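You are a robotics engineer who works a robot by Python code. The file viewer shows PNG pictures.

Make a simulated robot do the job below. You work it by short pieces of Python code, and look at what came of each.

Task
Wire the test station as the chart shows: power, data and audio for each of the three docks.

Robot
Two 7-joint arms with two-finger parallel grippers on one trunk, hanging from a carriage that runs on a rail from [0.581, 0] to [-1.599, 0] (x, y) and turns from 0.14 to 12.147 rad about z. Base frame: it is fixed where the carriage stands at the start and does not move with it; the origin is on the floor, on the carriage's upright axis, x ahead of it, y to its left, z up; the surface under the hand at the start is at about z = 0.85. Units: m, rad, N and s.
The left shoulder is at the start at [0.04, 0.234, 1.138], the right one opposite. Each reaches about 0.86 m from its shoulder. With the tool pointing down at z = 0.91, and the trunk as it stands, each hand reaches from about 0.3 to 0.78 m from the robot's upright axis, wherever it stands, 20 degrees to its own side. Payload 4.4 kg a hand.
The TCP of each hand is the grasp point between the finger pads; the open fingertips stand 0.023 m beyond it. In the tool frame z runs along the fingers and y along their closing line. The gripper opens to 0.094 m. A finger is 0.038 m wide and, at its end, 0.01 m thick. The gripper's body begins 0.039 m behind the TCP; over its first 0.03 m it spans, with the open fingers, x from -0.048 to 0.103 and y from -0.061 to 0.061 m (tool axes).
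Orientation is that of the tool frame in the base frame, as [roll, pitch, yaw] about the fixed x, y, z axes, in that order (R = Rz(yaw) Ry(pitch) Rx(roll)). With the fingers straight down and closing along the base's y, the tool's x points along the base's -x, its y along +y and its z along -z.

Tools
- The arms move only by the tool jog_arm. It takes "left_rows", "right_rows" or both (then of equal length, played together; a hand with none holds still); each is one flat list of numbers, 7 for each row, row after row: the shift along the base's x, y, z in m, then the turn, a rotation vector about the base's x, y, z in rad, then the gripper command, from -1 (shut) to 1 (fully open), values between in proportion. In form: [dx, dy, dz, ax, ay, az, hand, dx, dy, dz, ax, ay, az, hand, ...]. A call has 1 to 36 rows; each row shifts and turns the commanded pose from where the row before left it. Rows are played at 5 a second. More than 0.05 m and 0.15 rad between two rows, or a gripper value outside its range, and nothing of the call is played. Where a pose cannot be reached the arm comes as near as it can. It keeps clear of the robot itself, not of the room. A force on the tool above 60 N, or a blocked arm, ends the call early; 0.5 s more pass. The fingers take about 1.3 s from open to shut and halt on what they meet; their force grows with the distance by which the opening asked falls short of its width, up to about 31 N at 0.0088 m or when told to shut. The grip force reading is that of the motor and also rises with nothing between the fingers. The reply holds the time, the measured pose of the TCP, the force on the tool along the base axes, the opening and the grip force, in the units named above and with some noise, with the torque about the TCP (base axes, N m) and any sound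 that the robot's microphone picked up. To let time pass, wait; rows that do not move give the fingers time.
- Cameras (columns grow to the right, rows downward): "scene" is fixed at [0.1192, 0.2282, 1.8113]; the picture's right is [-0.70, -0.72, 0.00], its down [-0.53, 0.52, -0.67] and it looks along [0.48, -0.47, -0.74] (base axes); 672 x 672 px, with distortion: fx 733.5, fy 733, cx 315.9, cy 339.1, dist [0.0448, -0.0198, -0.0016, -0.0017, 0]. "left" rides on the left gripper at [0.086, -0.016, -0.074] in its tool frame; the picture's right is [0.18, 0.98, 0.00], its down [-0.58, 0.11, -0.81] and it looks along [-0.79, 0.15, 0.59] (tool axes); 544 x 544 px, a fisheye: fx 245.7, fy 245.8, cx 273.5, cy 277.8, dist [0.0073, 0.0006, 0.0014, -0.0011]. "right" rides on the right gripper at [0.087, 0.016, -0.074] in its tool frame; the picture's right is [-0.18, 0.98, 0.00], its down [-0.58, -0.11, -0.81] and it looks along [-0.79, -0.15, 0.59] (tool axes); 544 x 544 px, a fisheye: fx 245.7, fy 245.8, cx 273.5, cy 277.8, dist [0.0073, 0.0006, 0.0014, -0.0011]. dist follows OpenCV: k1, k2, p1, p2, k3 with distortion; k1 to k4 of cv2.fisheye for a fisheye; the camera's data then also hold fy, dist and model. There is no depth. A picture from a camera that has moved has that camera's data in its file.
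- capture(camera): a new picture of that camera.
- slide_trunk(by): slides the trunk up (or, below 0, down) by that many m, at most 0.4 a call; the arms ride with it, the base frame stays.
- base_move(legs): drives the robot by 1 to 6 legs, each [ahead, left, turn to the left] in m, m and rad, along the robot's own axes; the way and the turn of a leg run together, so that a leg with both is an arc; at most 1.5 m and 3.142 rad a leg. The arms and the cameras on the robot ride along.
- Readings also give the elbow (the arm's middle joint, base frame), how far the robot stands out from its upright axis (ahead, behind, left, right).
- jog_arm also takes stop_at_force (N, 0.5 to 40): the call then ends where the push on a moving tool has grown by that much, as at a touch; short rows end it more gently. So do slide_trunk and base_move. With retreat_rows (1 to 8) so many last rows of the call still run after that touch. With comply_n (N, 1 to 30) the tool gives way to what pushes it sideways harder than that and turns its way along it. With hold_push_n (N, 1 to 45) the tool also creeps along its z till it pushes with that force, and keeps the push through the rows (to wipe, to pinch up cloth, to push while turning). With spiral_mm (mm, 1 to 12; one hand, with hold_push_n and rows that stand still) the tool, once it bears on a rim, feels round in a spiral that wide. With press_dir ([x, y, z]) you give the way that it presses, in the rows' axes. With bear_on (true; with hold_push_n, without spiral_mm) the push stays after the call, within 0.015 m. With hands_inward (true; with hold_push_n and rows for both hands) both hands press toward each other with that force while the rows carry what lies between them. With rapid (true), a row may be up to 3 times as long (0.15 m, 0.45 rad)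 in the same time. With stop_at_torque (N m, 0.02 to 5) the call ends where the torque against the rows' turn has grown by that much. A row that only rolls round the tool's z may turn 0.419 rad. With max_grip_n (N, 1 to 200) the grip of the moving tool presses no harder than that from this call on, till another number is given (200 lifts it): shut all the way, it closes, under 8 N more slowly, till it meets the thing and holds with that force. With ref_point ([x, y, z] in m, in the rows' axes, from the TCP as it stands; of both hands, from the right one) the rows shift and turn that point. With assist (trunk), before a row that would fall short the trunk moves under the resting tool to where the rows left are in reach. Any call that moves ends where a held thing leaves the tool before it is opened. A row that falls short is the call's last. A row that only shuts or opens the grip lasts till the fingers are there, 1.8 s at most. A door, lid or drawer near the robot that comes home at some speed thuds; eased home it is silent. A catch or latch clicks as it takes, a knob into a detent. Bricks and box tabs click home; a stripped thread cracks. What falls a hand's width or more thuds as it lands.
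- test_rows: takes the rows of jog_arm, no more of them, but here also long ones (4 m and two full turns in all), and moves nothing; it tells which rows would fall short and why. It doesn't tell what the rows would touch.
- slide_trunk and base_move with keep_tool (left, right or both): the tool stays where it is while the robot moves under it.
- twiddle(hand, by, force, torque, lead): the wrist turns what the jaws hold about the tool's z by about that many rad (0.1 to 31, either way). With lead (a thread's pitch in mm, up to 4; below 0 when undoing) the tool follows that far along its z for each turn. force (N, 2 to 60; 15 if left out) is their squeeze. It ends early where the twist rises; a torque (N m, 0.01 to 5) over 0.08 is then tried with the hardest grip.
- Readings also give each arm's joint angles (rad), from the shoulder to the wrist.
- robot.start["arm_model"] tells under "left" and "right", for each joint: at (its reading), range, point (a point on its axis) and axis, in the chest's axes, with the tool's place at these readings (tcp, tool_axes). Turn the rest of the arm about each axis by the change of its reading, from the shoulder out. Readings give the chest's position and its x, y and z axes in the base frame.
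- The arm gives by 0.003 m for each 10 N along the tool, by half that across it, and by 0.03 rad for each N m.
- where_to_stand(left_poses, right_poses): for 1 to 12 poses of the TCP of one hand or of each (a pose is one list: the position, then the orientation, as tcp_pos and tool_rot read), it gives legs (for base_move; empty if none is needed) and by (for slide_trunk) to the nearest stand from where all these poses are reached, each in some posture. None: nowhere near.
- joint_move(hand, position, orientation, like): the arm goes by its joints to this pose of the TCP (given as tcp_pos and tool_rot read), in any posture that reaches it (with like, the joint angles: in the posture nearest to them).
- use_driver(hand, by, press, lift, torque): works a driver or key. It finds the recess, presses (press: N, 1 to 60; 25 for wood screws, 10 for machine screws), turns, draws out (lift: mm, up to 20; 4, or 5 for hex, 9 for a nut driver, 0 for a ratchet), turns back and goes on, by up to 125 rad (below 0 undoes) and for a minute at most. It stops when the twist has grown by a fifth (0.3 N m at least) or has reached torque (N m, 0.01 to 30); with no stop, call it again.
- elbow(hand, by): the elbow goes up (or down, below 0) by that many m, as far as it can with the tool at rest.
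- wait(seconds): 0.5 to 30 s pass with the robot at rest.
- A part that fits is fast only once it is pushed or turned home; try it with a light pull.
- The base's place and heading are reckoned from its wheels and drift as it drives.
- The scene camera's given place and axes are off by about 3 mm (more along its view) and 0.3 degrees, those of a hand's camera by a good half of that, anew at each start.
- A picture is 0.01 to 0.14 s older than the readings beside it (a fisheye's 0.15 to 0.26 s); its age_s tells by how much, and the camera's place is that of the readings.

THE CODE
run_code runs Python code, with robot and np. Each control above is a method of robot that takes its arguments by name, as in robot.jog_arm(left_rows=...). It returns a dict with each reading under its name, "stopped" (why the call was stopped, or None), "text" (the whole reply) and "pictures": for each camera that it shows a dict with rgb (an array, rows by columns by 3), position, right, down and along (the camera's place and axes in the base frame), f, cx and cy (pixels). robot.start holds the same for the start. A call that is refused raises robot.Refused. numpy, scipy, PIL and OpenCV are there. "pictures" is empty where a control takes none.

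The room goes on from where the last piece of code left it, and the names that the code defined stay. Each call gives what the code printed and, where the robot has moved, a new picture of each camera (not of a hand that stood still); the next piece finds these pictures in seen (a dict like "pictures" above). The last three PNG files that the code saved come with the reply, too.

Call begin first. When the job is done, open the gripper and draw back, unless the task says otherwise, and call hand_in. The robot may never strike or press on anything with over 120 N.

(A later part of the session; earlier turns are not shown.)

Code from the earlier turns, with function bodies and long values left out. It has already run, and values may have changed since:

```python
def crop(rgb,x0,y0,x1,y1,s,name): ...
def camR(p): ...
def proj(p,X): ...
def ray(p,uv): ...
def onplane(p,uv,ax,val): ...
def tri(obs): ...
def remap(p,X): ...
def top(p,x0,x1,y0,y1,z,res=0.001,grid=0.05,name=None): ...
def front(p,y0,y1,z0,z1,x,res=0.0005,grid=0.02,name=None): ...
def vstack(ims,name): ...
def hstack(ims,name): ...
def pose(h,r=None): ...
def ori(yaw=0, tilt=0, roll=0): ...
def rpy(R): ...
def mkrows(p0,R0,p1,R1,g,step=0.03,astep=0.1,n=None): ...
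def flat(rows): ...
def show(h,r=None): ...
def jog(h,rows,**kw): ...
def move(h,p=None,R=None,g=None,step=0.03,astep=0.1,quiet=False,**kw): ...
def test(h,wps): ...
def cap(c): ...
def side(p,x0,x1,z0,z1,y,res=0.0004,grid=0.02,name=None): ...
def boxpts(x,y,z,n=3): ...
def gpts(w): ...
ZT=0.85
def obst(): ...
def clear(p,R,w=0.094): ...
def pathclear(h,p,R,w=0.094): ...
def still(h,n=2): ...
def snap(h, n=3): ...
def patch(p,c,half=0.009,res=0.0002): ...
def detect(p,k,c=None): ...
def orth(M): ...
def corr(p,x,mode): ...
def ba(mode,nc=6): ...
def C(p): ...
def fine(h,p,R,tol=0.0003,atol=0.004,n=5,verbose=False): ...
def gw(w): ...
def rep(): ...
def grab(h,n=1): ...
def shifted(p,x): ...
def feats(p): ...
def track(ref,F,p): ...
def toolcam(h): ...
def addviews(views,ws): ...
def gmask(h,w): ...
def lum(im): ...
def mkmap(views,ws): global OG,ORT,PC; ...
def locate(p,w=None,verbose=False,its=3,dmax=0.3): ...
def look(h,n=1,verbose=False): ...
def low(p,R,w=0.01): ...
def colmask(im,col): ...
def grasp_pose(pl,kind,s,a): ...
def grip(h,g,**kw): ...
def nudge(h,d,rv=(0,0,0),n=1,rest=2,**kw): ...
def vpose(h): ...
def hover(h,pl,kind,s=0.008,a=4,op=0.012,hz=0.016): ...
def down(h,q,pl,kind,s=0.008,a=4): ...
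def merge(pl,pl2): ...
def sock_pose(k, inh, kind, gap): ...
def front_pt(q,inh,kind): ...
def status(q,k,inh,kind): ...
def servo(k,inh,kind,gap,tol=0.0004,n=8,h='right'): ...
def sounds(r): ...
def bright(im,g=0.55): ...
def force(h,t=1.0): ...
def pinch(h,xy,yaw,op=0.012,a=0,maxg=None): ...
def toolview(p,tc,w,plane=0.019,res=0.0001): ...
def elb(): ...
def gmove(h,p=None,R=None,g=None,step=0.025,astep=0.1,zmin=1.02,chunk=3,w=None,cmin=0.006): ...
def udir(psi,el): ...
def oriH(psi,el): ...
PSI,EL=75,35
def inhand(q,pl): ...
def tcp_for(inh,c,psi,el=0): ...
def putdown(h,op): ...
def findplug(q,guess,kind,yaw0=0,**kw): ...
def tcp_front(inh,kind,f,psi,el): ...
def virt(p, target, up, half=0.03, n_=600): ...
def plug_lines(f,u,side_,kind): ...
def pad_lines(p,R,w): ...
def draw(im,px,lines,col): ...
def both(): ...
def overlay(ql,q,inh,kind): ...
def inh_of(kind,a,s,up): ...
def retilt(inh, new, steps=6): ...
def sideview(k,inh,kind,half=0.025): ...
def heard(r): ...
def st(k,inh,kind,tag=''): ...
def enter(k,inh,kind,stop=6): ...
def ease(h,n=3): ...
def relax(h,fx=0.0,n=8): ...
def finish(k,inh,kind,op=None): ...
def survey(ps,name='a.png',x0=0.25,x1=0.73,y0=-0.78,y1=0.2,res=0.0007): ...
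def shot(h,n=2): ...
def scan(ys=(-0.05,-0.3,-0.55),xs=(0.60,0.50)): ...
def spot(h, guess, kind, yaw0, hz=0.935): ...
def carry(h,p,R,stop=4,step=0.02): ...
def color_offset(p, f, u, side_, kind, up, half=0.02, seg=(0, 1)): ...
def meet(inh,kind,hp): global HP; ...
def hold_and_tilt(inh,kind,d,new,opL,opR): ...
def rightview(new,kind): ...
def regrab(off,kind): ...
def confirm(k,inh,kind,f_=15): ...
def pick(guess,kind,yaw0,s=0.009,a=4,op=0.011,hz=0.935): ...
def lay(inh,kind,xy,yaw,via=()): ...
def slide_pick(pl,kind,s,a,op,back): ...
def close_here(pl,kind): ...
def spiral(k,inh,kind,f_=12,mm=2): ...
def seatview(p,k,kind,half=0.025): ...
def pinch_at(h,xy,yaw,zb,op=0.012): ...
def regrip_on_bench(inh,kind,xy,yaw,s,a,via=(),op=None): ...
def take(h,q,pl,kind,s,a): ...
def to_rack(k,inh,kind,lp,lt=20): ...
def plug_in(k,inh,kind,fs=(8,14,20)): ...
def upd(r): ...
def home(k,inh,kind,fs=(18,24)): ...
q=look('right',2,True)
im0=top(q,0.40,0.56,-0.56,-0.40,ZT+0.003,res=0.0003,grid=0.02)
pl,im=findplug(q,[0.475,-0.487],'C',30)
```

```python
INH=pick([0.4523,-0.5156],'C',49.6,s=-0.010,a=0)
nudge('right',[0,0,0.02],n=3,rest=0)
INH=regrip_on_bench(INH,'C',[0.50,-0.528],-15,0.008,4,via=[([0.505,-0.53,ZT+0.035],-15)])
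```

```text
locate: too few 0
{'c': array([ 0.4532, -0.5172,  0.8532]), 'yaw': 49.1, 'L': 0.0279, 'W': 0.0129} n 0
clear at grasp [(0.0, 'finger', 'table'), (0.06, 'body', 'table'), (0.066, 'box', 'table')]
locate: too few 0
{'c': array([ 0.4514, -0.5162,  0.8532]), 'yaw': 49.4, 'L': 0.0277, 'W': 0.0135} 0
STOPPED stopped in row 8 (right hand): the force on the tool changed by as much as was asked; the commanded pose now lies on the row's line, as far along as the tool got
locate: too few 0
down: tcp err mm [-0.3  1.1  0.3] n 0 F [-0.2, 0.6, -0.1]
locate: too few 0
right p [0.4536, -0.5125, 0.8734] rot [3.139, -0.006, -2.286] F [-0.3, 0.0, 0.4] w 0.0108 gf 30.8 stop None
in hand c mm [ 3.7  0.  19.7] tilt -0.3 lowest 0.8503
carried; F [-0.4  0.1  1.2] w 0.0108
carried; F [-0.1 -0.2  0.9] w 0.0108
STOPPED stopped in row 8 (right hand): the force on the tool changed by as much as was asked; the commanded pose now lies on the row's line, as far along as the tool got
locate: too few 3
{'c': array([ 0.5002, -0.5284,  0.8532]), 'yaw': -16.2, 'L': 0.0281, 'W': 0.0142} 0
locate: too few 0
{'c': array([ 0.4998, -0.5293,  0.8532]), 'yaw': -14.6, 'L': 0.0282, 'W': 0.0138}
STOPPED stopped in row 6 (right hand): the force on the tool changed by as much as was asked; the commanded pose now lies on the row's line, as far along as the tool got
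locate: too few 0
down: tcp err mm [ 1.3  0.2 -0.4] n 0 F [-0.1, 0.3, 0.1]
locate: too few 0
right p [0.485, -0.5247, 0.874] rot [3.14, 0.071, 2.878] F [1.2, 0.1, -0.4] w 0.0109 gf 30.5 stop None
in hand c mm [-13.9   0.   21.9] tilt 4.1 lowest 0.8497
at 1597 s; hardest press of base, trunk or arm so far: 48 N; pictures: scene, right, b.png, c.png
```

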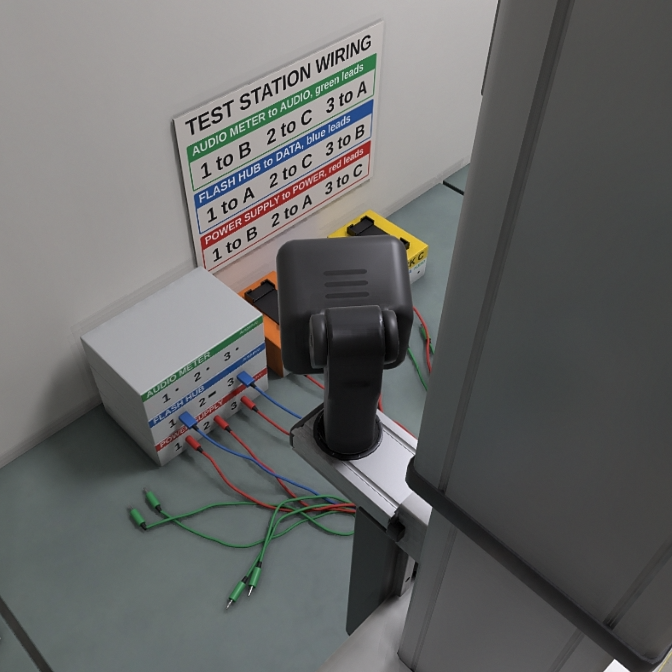

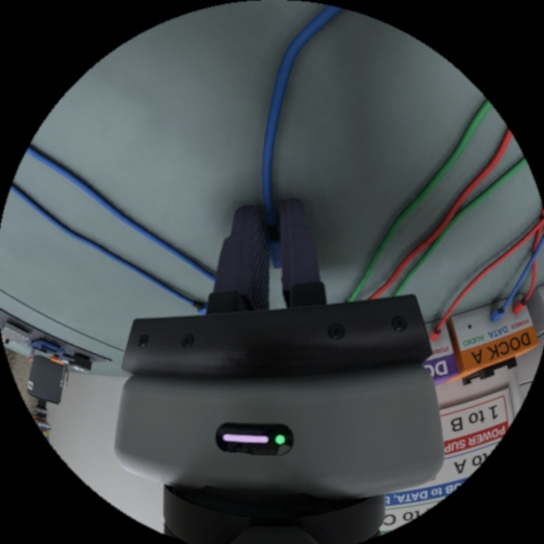

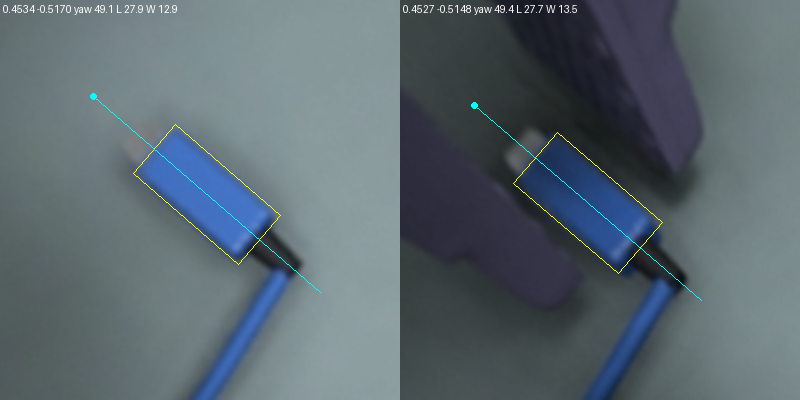

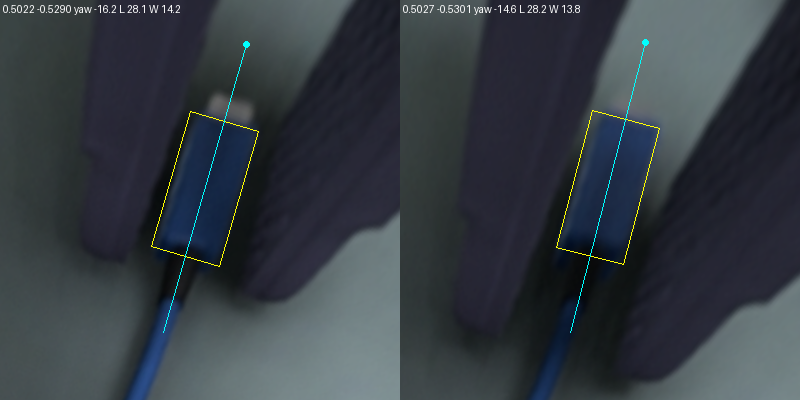

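```python
nudge('right',[0,0,0.04],n=4,rest=0)
p,R=sock_pose('dB',INH,'C',0.03)
carry('right',p+[-0.06,0,0.03],R); carry('right',p+[0,0,0.003],R)
ok=plug_in('dB',INH,'C'); print(ok)
if ok: finish('dB',INH,'C')
```

```text
carried; F [-0.1  0.   0.9] w 0.0109
carried; F [ 0.3  0.1 -0.1] w 0.0109
  servo gap/dy/dz mm [29.7   2.23  3.27] rot mrad [-1.  5. -3.] n 38
  servo gap/dy/dz mm [ 9.13 -0.7   0.46] rot mrad [-0.  6. -3.] n 57
  servo gap/dy/dz mm [9.3  0.39 0.47] rot mrad [-1.  6. -4.] n 58
  servo gap/dy/dz mm [ 8.78 -0.08  0.39] rot mrad [-2.  9. -5.] n 58
STOPPED stopped in row 5 (right hand): the force on the tool changed by as much as was asked; the commanded pose now lies on the row's line, as far along as the tool got
[]
entered gap/dy/dz [ 7.3 -0.6  0.5] F [-1.9, -1.3, 1.3] n 58
   [ 1630.8 heard: snap ]
STOPPED stopped in row 5 (right hand): it sank and bears again, or is held from two sides; the commanded pose is now the measured one
['the right tool went since the first touch: [0.0039, -0.0008, 0.0]', 'heard: snap']
spiral gap/dy/dz [ 3.4 -0.   0.5] F [-3.0, 0.3, 0.4] n 55
[]
confirm gap/dy/dz [1.9 0.  0.4] F [-17.7, 0.5, 5.4] n 55
True
unloaded gap/dy/dz [1.9 0.  0.5] F [2.5, 2.4, -0.2] n 55
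pulled gap/dy/dz [1.9 0.  0.5] F [1.0, 2.2, 0.2] n 55
[]
['pA', 'p2', 'pB', 'p1', 'p3', 'pC', 'dA', 'd1', 'd3', 'dB']
at 1651 s; hardest press of base, trunk or arm so far: 48 N; pictures: scene, right
```

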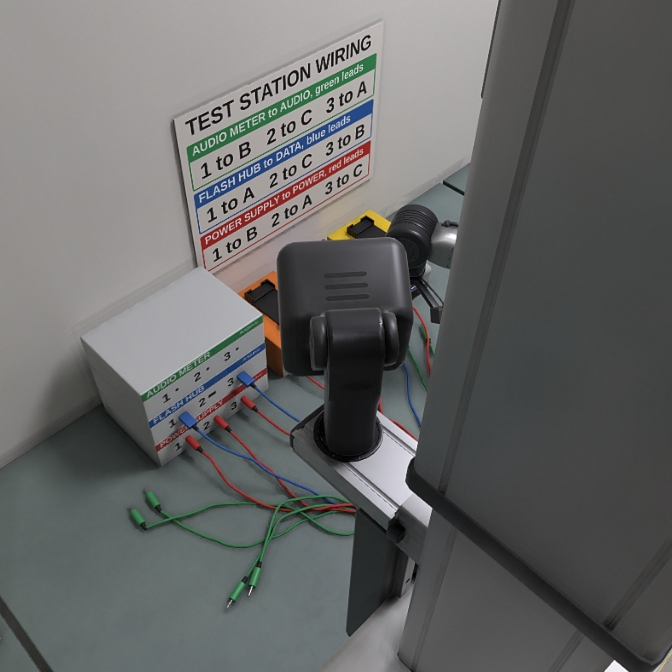

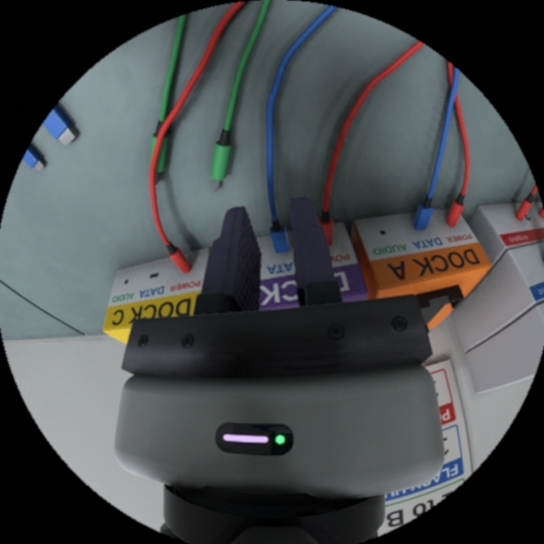

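```python
gmove('right',[0.62,-0.39,0.935],ori(-20,10),g=gw(0.08))
q=look('right',3,True); a1_,b1_=seatview(q,'dB','C')
gmove('right',[0.62,-0.39,0.935],ori(20,10),g=gw(0.08))
q=look('right',3,True); a2_,b2_=seatview(q,'dA','C')
hstack([b1_,b2_],'a.png')
```

```text
locate n 36 med px 0.04 tcp shift mm [-0.2  1.5 -0.2] rot mrad [-1.6 -4.6  2.1]
locate n 60 med px 0.06 tcp shift mm [-0.2  1.1  0.8] rot mrad [-1.1  0.4 -2.7]
at 1656 s; hardest press of base, trunk or arm so far: 48 N; pictures: scene, right, a.png
```

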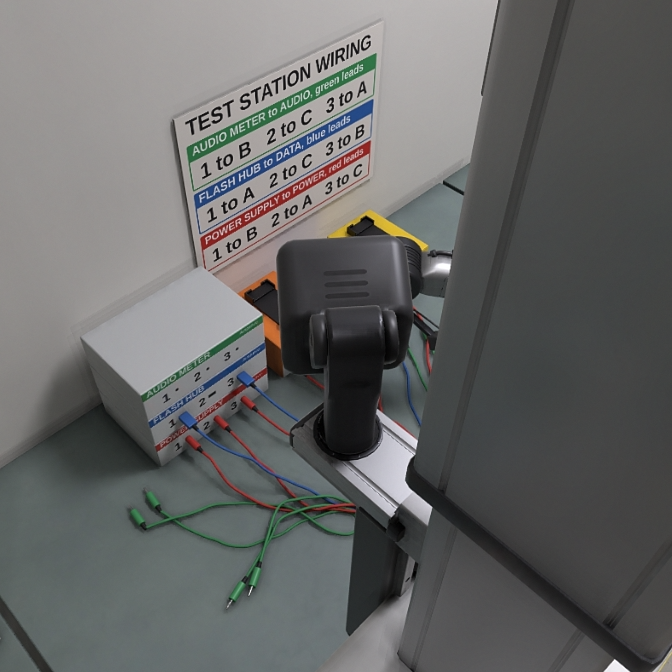

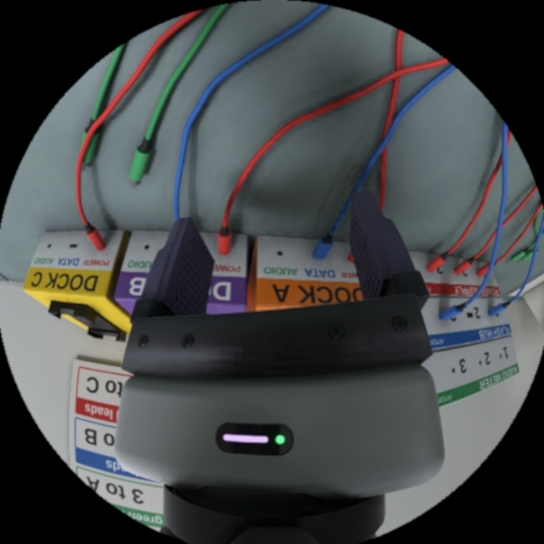

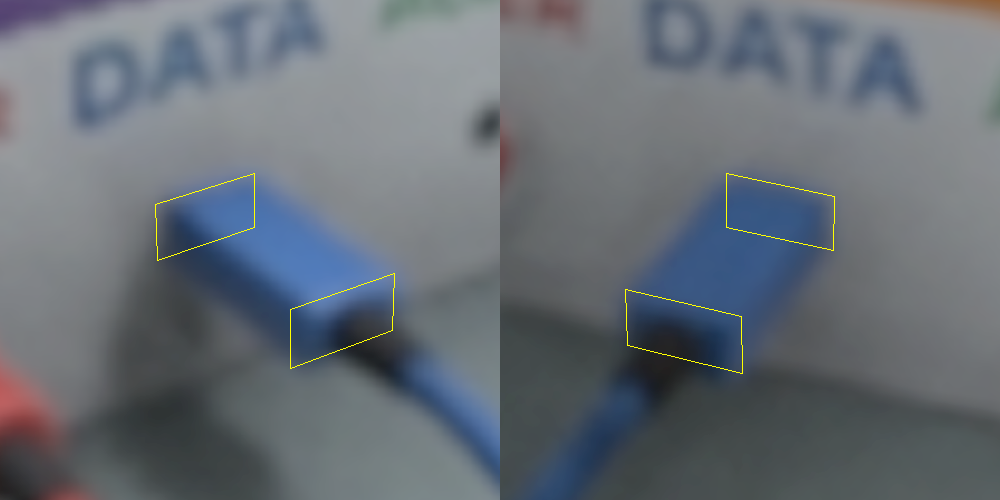

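```python
gmove('right',[0.58,-0.45,0.985],ori(0,-8),g=1,step=0.04)
ps=[]
for x,y in [(0.60,-0.62),(0.48,-0.62),(0.48,-0.45),(0.60,-0.45),(0.60,-0.30),(0.47,-0.30),(0.47,-0.15),(0.57,-0.15),(0.57,0.0),(0.47,0.0)]:
    gmove('right',[x,y,1.0],ori(0,-8 if x>0.55 else -15),g=1,step=0.04,chunk=6); ps.append(shot('right',1))
survey(ps,'a.png',x0=0.28,x1=0.73,y0=-0.72,y1=-0.2,res=0.0005); survey(ps,'b.png',x0=0.28,x1=0.73,y0=-0.36,y1=0.16,res=0.0005); elb()
```

```text
elbows [0.3118, 0.5915, 1.1698] [0.5635, -0.3158, 1.0955]
at 1675 s; hardest press of base, trunk or arm so far: 48 N; pictures: scene, right, a.png, b.png
```

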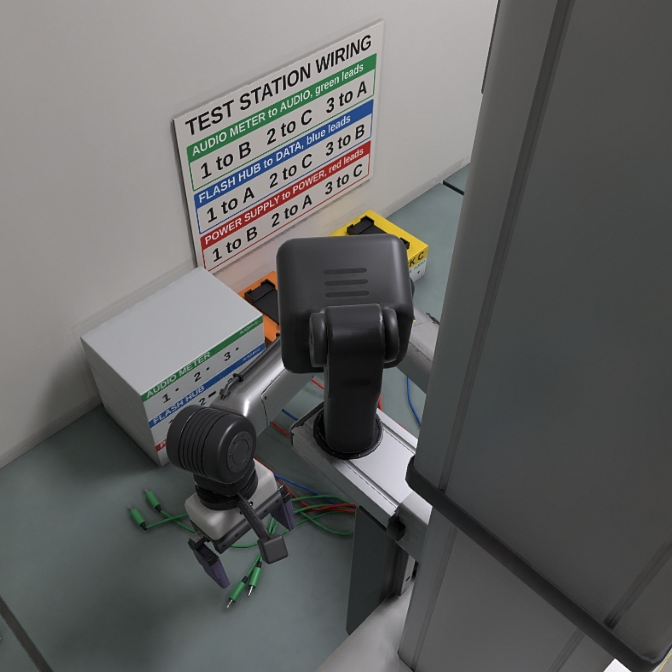

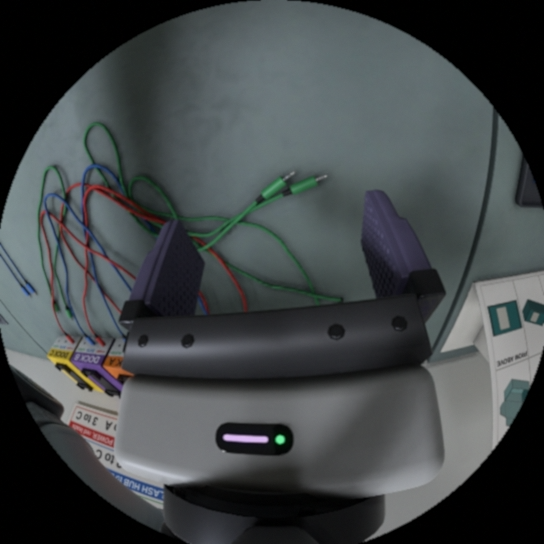

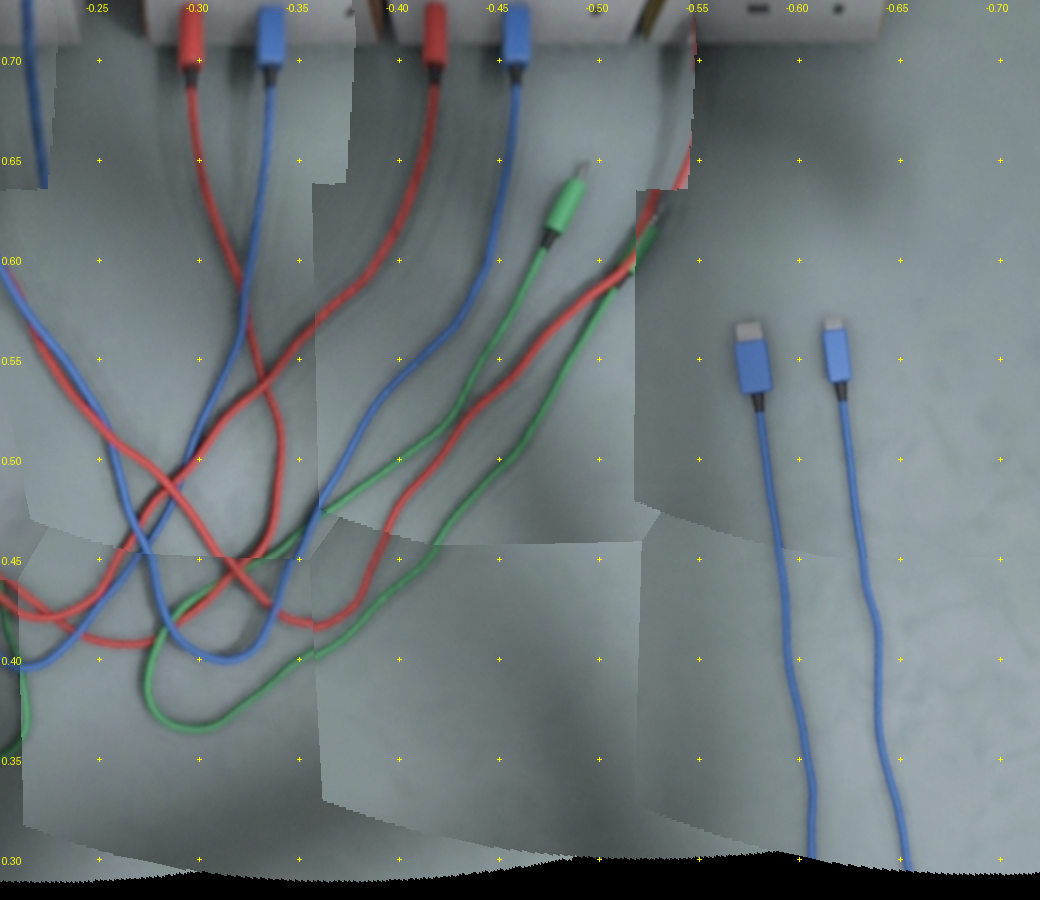

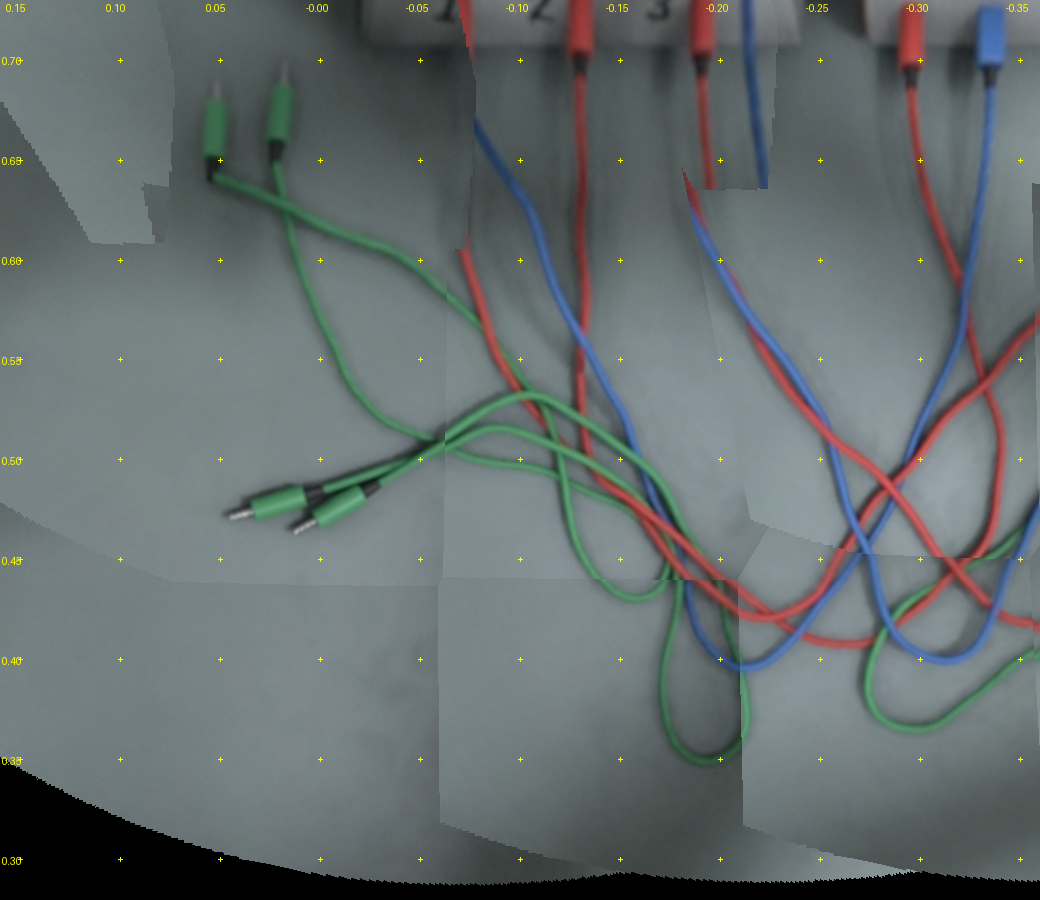

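```python
gmove('right',[0.52,-0.25,1.02],ori(0,-8),g=gw(0.06),step=0.04,chunk=6)
gmove('right',[0.54,-0.48,0.99],ori(-30,0),g=gw(0.06),step=0.04,chunk=6)
gmove('right',[0.54,-0.48,0.935],ori(-30,0))
q=look('right',2,True)
top(q,0.46,0.64,-0.56,-0.40,ZT+0.002,res=0.00025,grid=0.02,name='a.png')
```

```text
locate n 36 med px 0.04 tcp shift mm [-0.  -0.7  0. ] rot mrad [-2.1 -4.2  0.2]
at 1680 s; hardest press of base, trunk or arm so far: 48 N; pictures: scene, right, a.png
```

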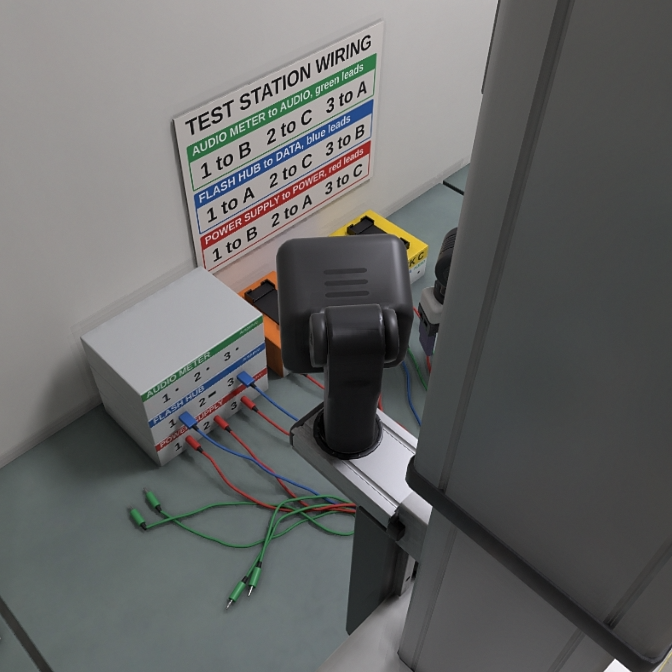

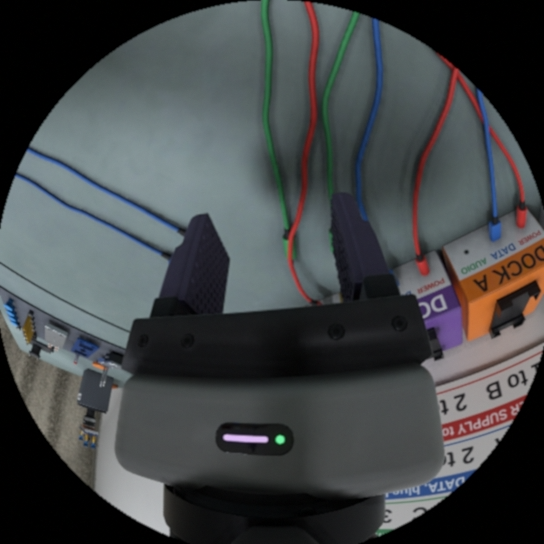

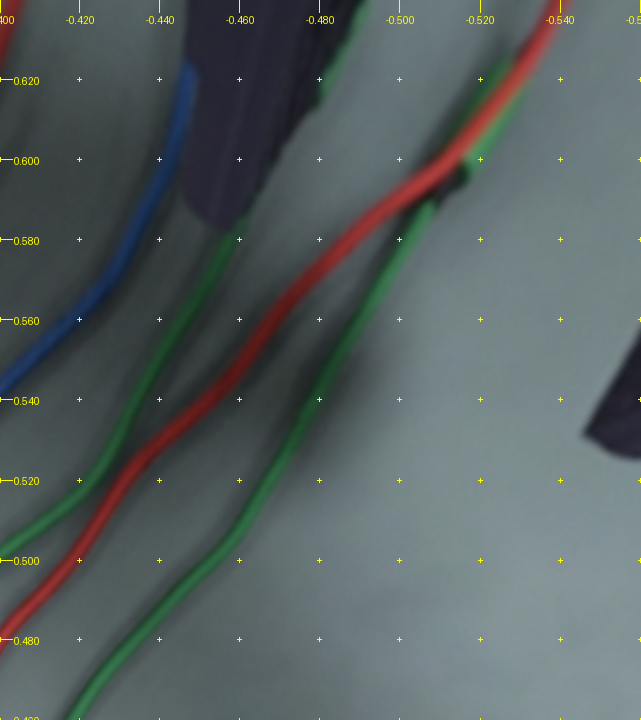

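```python
pinch('right',(0.521,-0.4675),-29,op=0.010)
nudge('right',[0,0,0.003],n=2,rest=0)
r=nudge('right',[-0.035,0.0,0],[0,0,0.2],n=6,rest=1,stop_at_force=4)
r=nudge('right',[-0.03,-0.028,0],[0,0,0.15],n=6,rest=2,stop_at_force=4); show('right')
nudge('right',[0,0,-0.001],rest=1); grip('right',gw(0.012)); nudge('right',[0,0,0.055],n=4,rest=0)
gmove('right',[0.57,-0.51,0.935],ori(-5,0),g=gw(0.06))
q=look('right',2,True)
top(q,0.46,0.64,-0.60,-0.42,ZT+0.003,res=0.0003,grid=0.02,name='a.png')
```

```text
STOPPED stopped in row 7 (right hand): the force on the tool changed by as much as was asked; the commanded pose now lies on the row's line, as far along as the tool got
touch at [-0.0003 -0.0002 -0.0001]
right p [0.5207, -0.4677, 0.8729] rot [3.139, -0.001, 2.638] F [-0.1, 0.0, 0.6] w 0.0031 gf 31.2 stop None
right p [0.4551, -0.4956, 0.8768] rot [-3.139, 0.004, 2.982] F [0.0, 0.2, 0.5] w 0.0031 gf 31.0 stop None
locate n 21 med px 0.05 tcp shift mm [0.6 0.3 0.1] rot mrad [ 1.4 -6.1 -0.6]
at 1698 s; hardest press of base, trunk or arm so far: 48 N; pictures: scene, right, a.png
```

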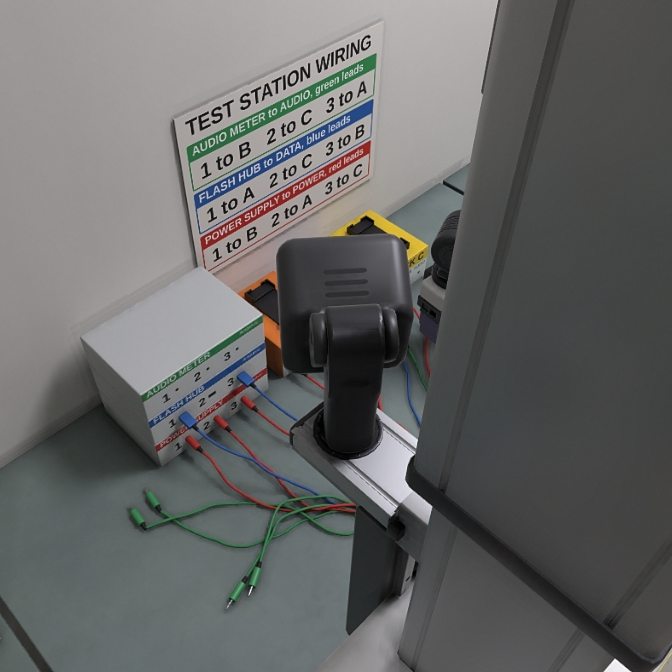

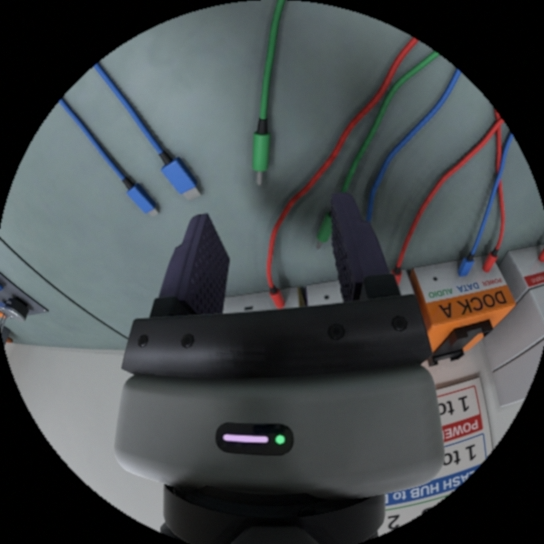

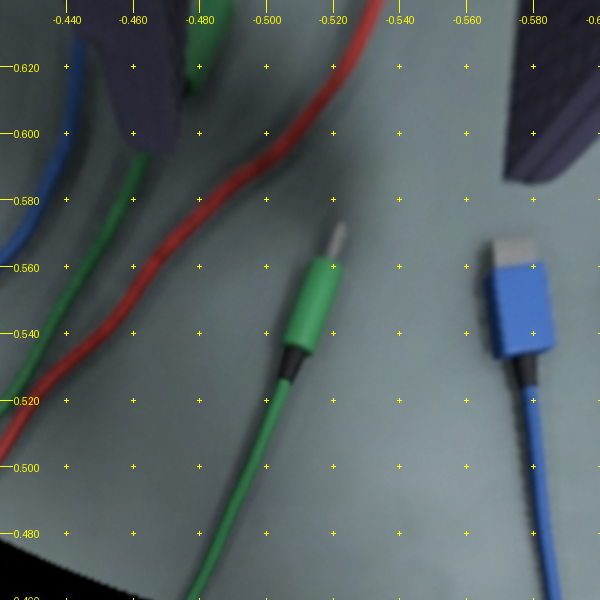

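```python
INH=pick([0.548,-0.514],'a',-19,s=0.009,a=4)
print(clear(*tcp_for(INH,[0.645,-0.645,ZT+0.005],-35),0.025))
nudge('right',[0,0,0.03],n=4,rest=0)
lay(INH,'a',[0.645,-0.645],-35,via=[([0.60,-0.58,ZT+0.035],-35)])
gmove('right',[0.60,-0.58,0.96],ori(0,-8),g=1); q=look('right',2,True)
top(q,0.44,0.70,-0.70,-0.44,ZT+0.003,res=0.0004,grid=0.02,name='a.png')
```

```text
{'c': array([ 0.5459, -0.5132,  0.855 ]), 'yaw': -19.7, 'L': 0.0282, 'W': 0.0107} n 38
clear at grasp [(0.0, 'finger', 'table'), (0.0593, 'body', 'table'), (0.069, 'box', 'table')]
{'c': array([ 0.5453, -0.513 ,  0.855 ]), 'yaw': -16.6, 'L': 0.0283, 'W': 0.011} 24
STOPPED stopped in row 8 (right hand): the force on the tool changed by as much as was asked; the commanded pose now lies on the row's line, as far along as the tool got
down: tcp err mm [-1.6  1.  -0.2] n 25 F [-0.8, -0.9, 0.2]
right p [0.5284, -0.5061, 0.8733] rot [-3.139, 0.067, 2.794] F [-0.2, 0.8, 0.1] w 0.0095 gf 31.2 stop None
in hand c mm [-16.8   0.   20.4] tilt 4.1 lowest 0.8498
[(-0.0002, 'finger', 'table'), (0.0202, 'box', 'dock'), (0.025, 'body', 'dock')]
carried; F [-0.1  0.2 -0.3] w 0.0095
carried; F [-0.5 -0.3  0.9] w 0.0095
STOPPED stopped in row 10 (right hand): the force on the tool changed by as much as was asked; the commanded pose now lies on the row's line, as far along as the tool got
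locate n 13 med px 0.07 tcp shift mm [ 0.6  0.3 -0.5] rot mrad [ 1.7 -3.7  3.3]
at 1727 s; hardest press of base, trunk or arm so far: 48 N; pictures: scene, right, b.png, a.png
```

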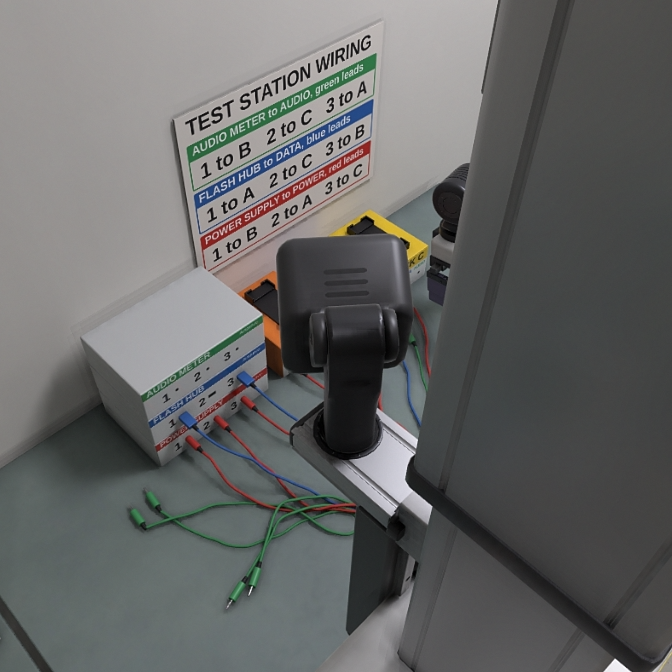

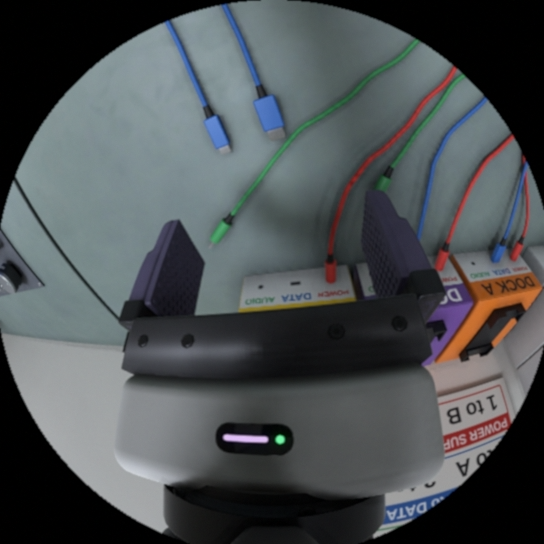

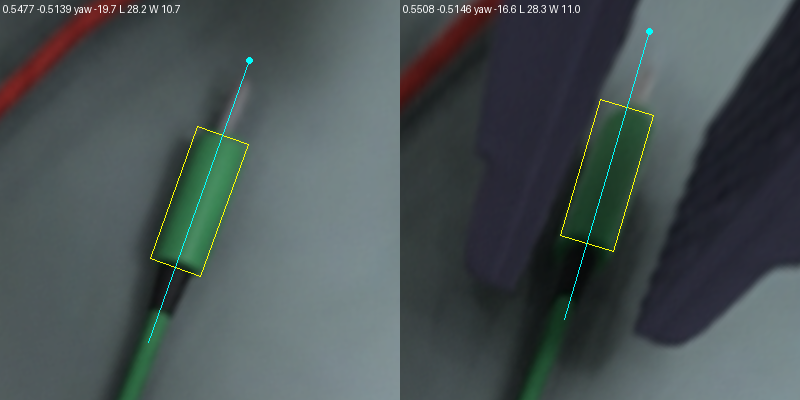

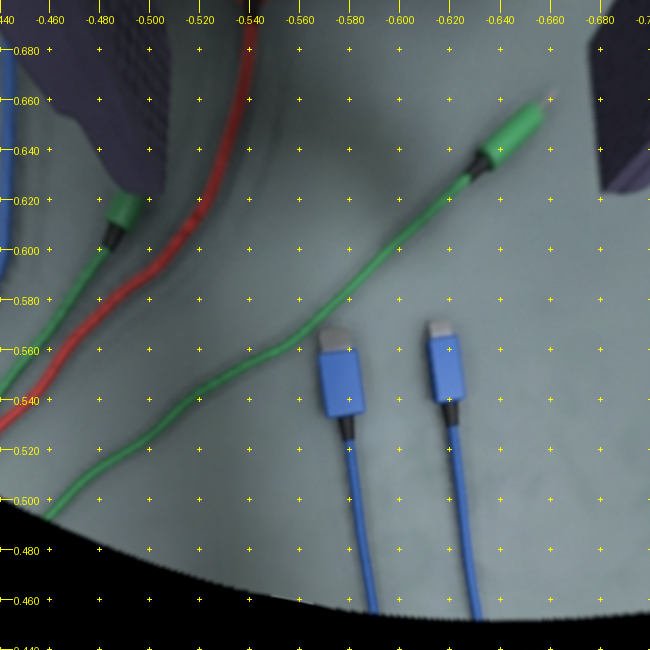

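```python
INH=pick([0.547,-0.576],'A',4,s=0.010,a=2)
nudge('right',[0,0,0.05],n=5,rest=0)
hp=[0.565,-0.19,0.99]
carry('right',*tcp_front(INH,'A',[0.56,-0.42,0.94],30,5))
carry('right',*tcp_front(INH,'A',[0.57,-0.25,0.97],55,18)); carry('right',*tcp_front(INH,'A',hp,PSI,EL)); elb()
hstack(meet(INH,'A',hp),'a.png')
```

```text
{'c': array([ 0.5449, -0.576 ,  0.8538]), 'yaw': 7.8, 'L': 0.0279, 'W': 0.0172} n 10
clear at grasp [(0.0, 'finger', 'table'), (0.0597, 'body', 'table'), (0.0676, 'box', 'table')]
locate: too few 0
{'c': array([ 0.5452, -0.5764,  0.8538]), 'yaw': 7.6, 'L': 0.0306, 'W': 0.0177} 0
STOPPED stopped in row 5 (right hand): the force on the tool changed by as much as was asked; the commanded pose now lies on the row's line, as far along as the tool got
locate: too few 0
down: tcp err mm [-2.8 -2.2 -0.6] n 0 F [-0.1, -1.1, 0.1]
locate: too few 0
right p [0.5255, -0.5809, 0.873] rot [3.138, 0.032, -3.007] F [0.6, -0.2, -0.1] w 0.0147 gf 30.7 stop None
in hand c mm [-19.2   0.   20.3] tilt 1.8 lowest 0.8494
carried; F [-0.5  0.6  0.2] w 0.0147
carried; F [ 0.8 -0.5 -0.2] w 0.0147
carried; F [0.2 0.3 0.4] w 0.0147
elbows [0.3089, 0.5927, 1.1647] [0.3379, -0.5783, 1.0675]
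elbows [0.5634, 0.2975, 1.0749] [0.3345, -0.5758, 1.0655]
plug front in left tool mm [-1.2  3.9 49.3] axis [-0.003  0.002 -1.   ]
at 1767 s; hardest press of base, trunk or arm so far: 48 N; pictures: scene, right, left, b.png, a.png
```

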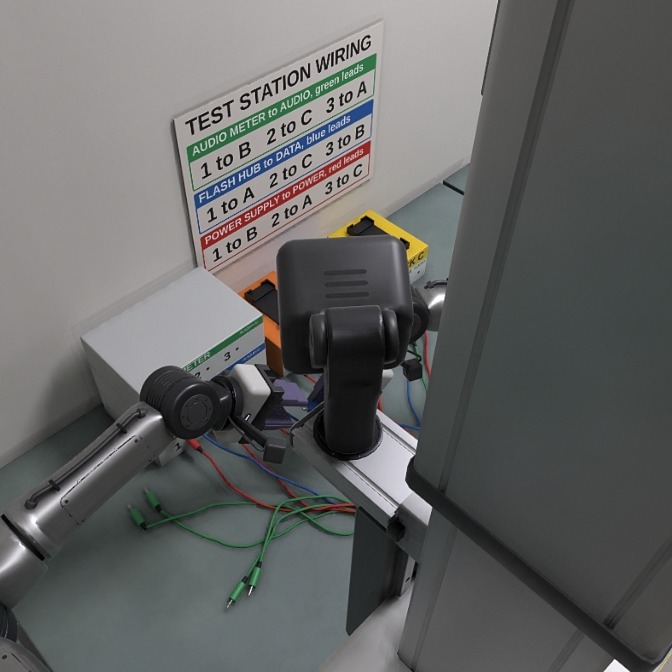

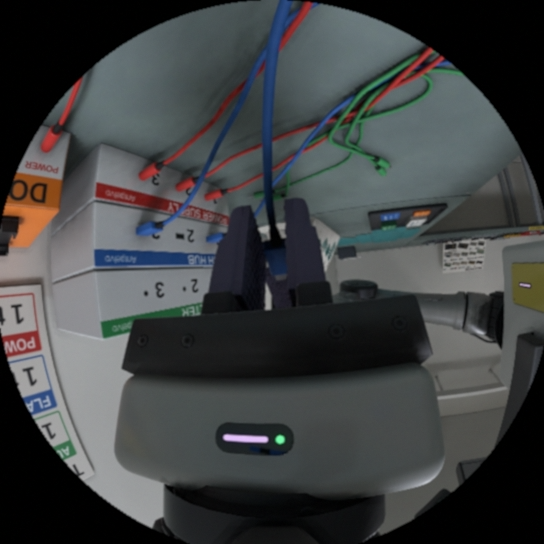

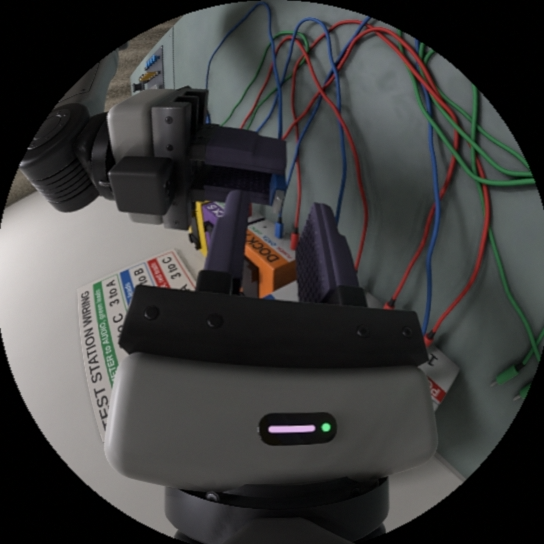

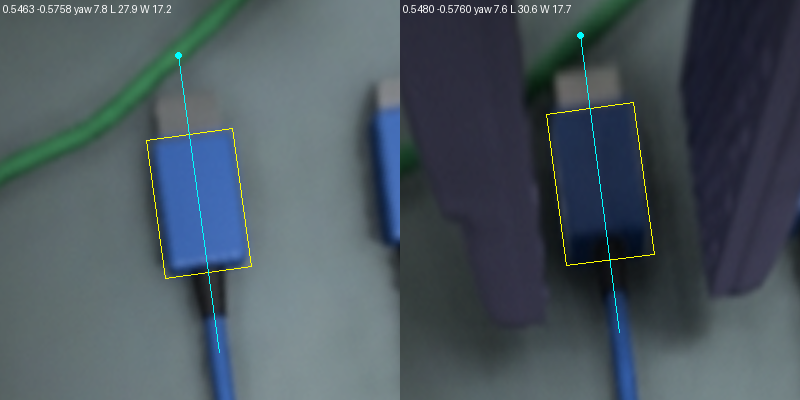

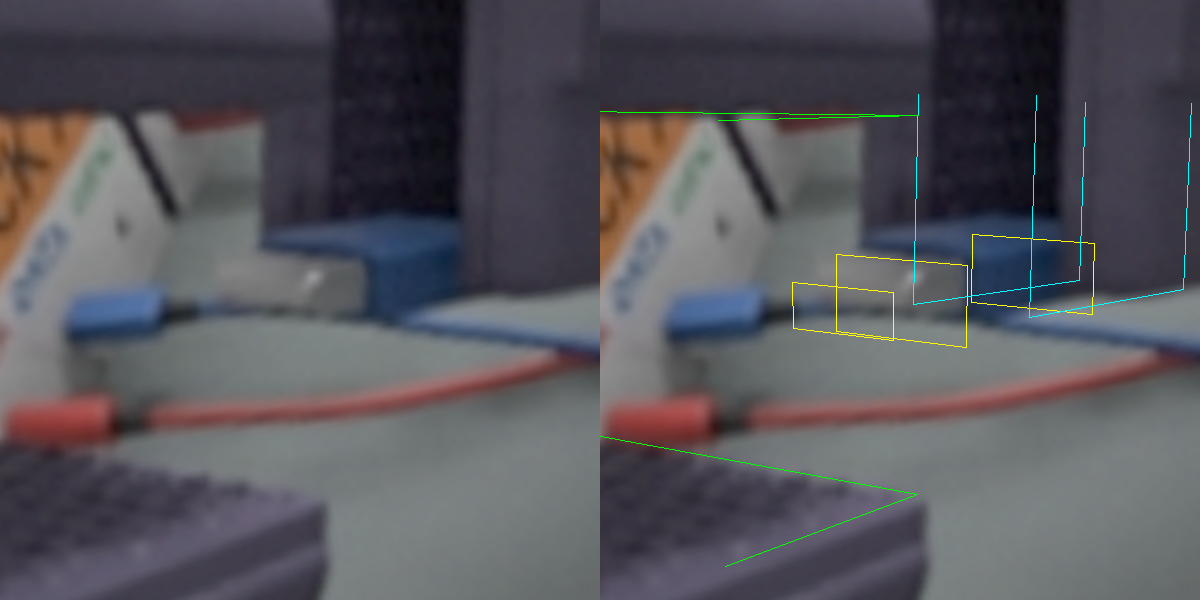

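```python
NEW=inh_of('A',21,0.0105,0.001)
o1=hold_and_tilt(INH,'A',[0,0.0021,0.0353],NEW,0.020,0.031)
off,im=rightview(NEW,'A'); hstack([o1,im],'a.png')
```

```text
plug front in left tool mm [-0.1  1.2 13.7] axis [-0.003  0.002 -1.   ]
left p [0.5686, -0.1779, 0.9965] rot [-2.184, 0.004, 2.883] F [0.4, -0.3, -0.2] w 0.0066 gf 30.7 stop None
right p [0.5559, -0.2248, 0.9849] rot [-3.136, 0.644, -1.833] F [0.2, -0.1, -0.5] w 0.0147 gf 30.7 stop None
left p [0.5687, -0.1779, 0.9965] rot [-2.184, 0.002, 2.883] F [0.1, -0.1, 0.6] w 0.0066 gf 30.7 stop None
plug lies -2.2 mm to the right
at 1778 s; hardest press of base, trunk or arm so far: 48 N; pictures: scene, right, left, a.png
```

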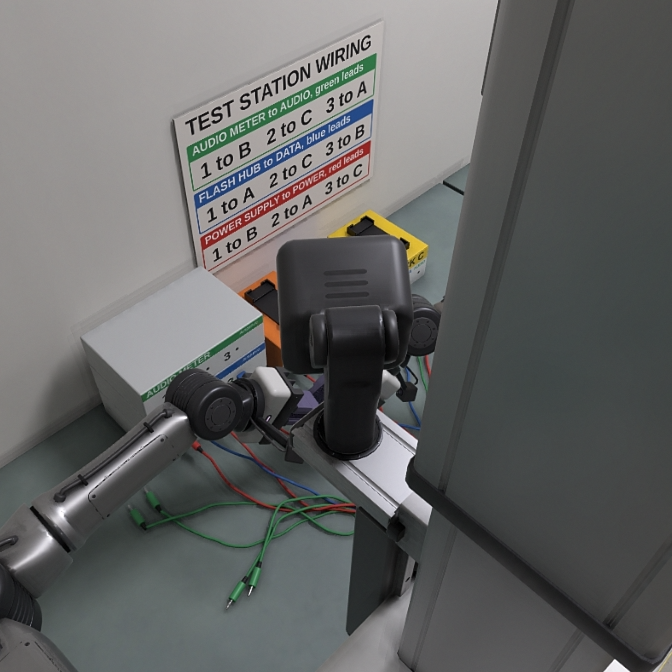

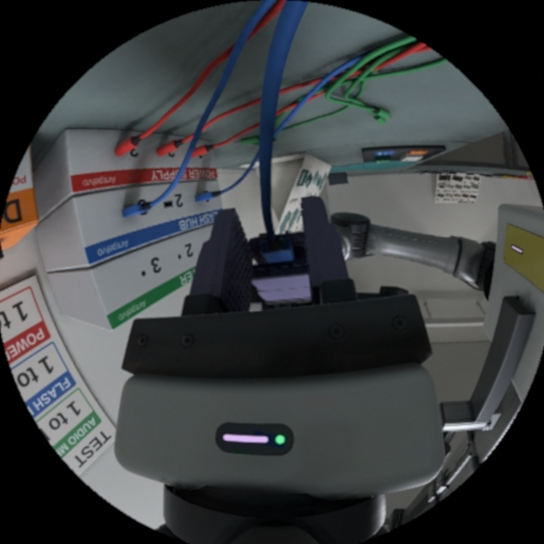

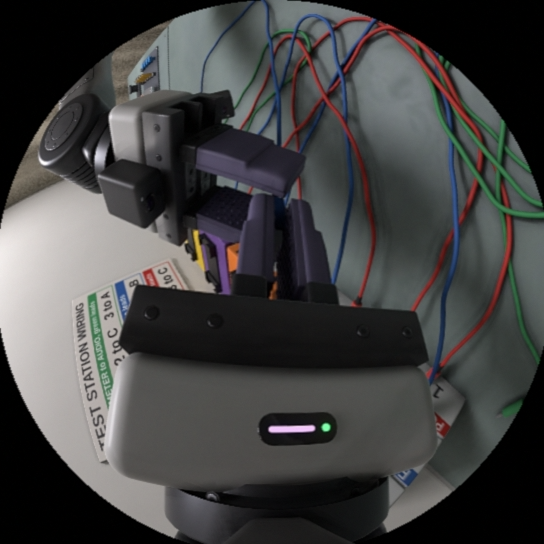

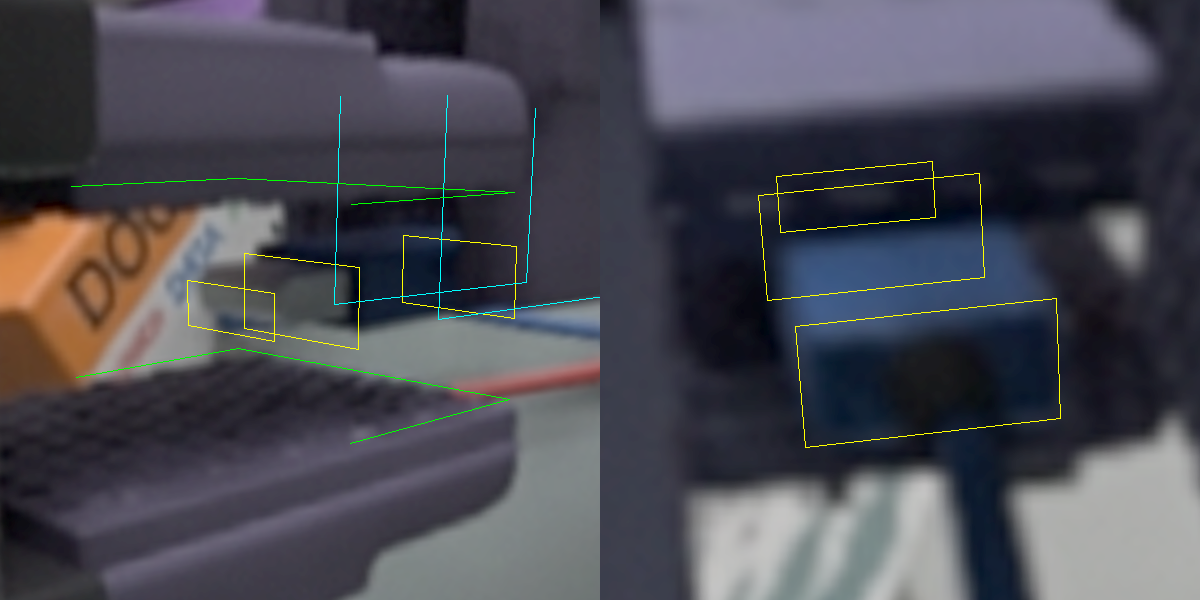

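```python
regrab(0.0,'A'); INH=inh_of('A',21,0.0105,0.001)
hstack(to_rack('d2',INH,'A',[0.628,0.005,1.005],25),'a.png')
```

```text
right p [0.5548, -0.2251, 0.9787] rot [3.139, 0.978, -1.838] F [0.2, -0.3, -0.3] w 0.015 gf 30.9 stop None
[(0.0061, 'box', 'rack'), (0.0095, 'finger', 'rack'), (0.0235, 'body', 'rack')]
elbow raised [0.4542, -0.5068, 1.0854]
carried; F [0.8 0.7 0.5] w 0.015
carried; F [-0.7 -0.2  0.2] w 0.015
elbows [0.5248, 0.4231, 1.1143] [0.5025, -0.4471, 1.0814]
elbows [0.5393, 0.3871, 1.1251] [0.5024, -0.445, 1.0792]
  servo gap/dy/dz mm [34.76  0.72 -0.66] rot mrad [ 3. -0. -3.] n 34
  servo gap/dy/dz mm [16.48  1.27 -0.2 ] rot mrad [ 3. -2. -3.] n 41
  servo gap/dy/dz mm [15.76  0.55 -0.34] rot mrad [ 3. -3. -3.] n 39
locate n 27 med px 0.09 tcp shift mm [ 0.3  0.9 -0.5] rot mrad [-6.5 -3.6  7.7]
locate n 40 med px 0.08 tcp shift mm [-0.8  1.4 -1.2] rot mrad [-1.5 -1.3 -1.2]
status mm [15.7  0.6 -0.3]
at 1805 s; hardest press of base, trunk or arm so far: 48 N; pictures: scene, right, left, a.png
```

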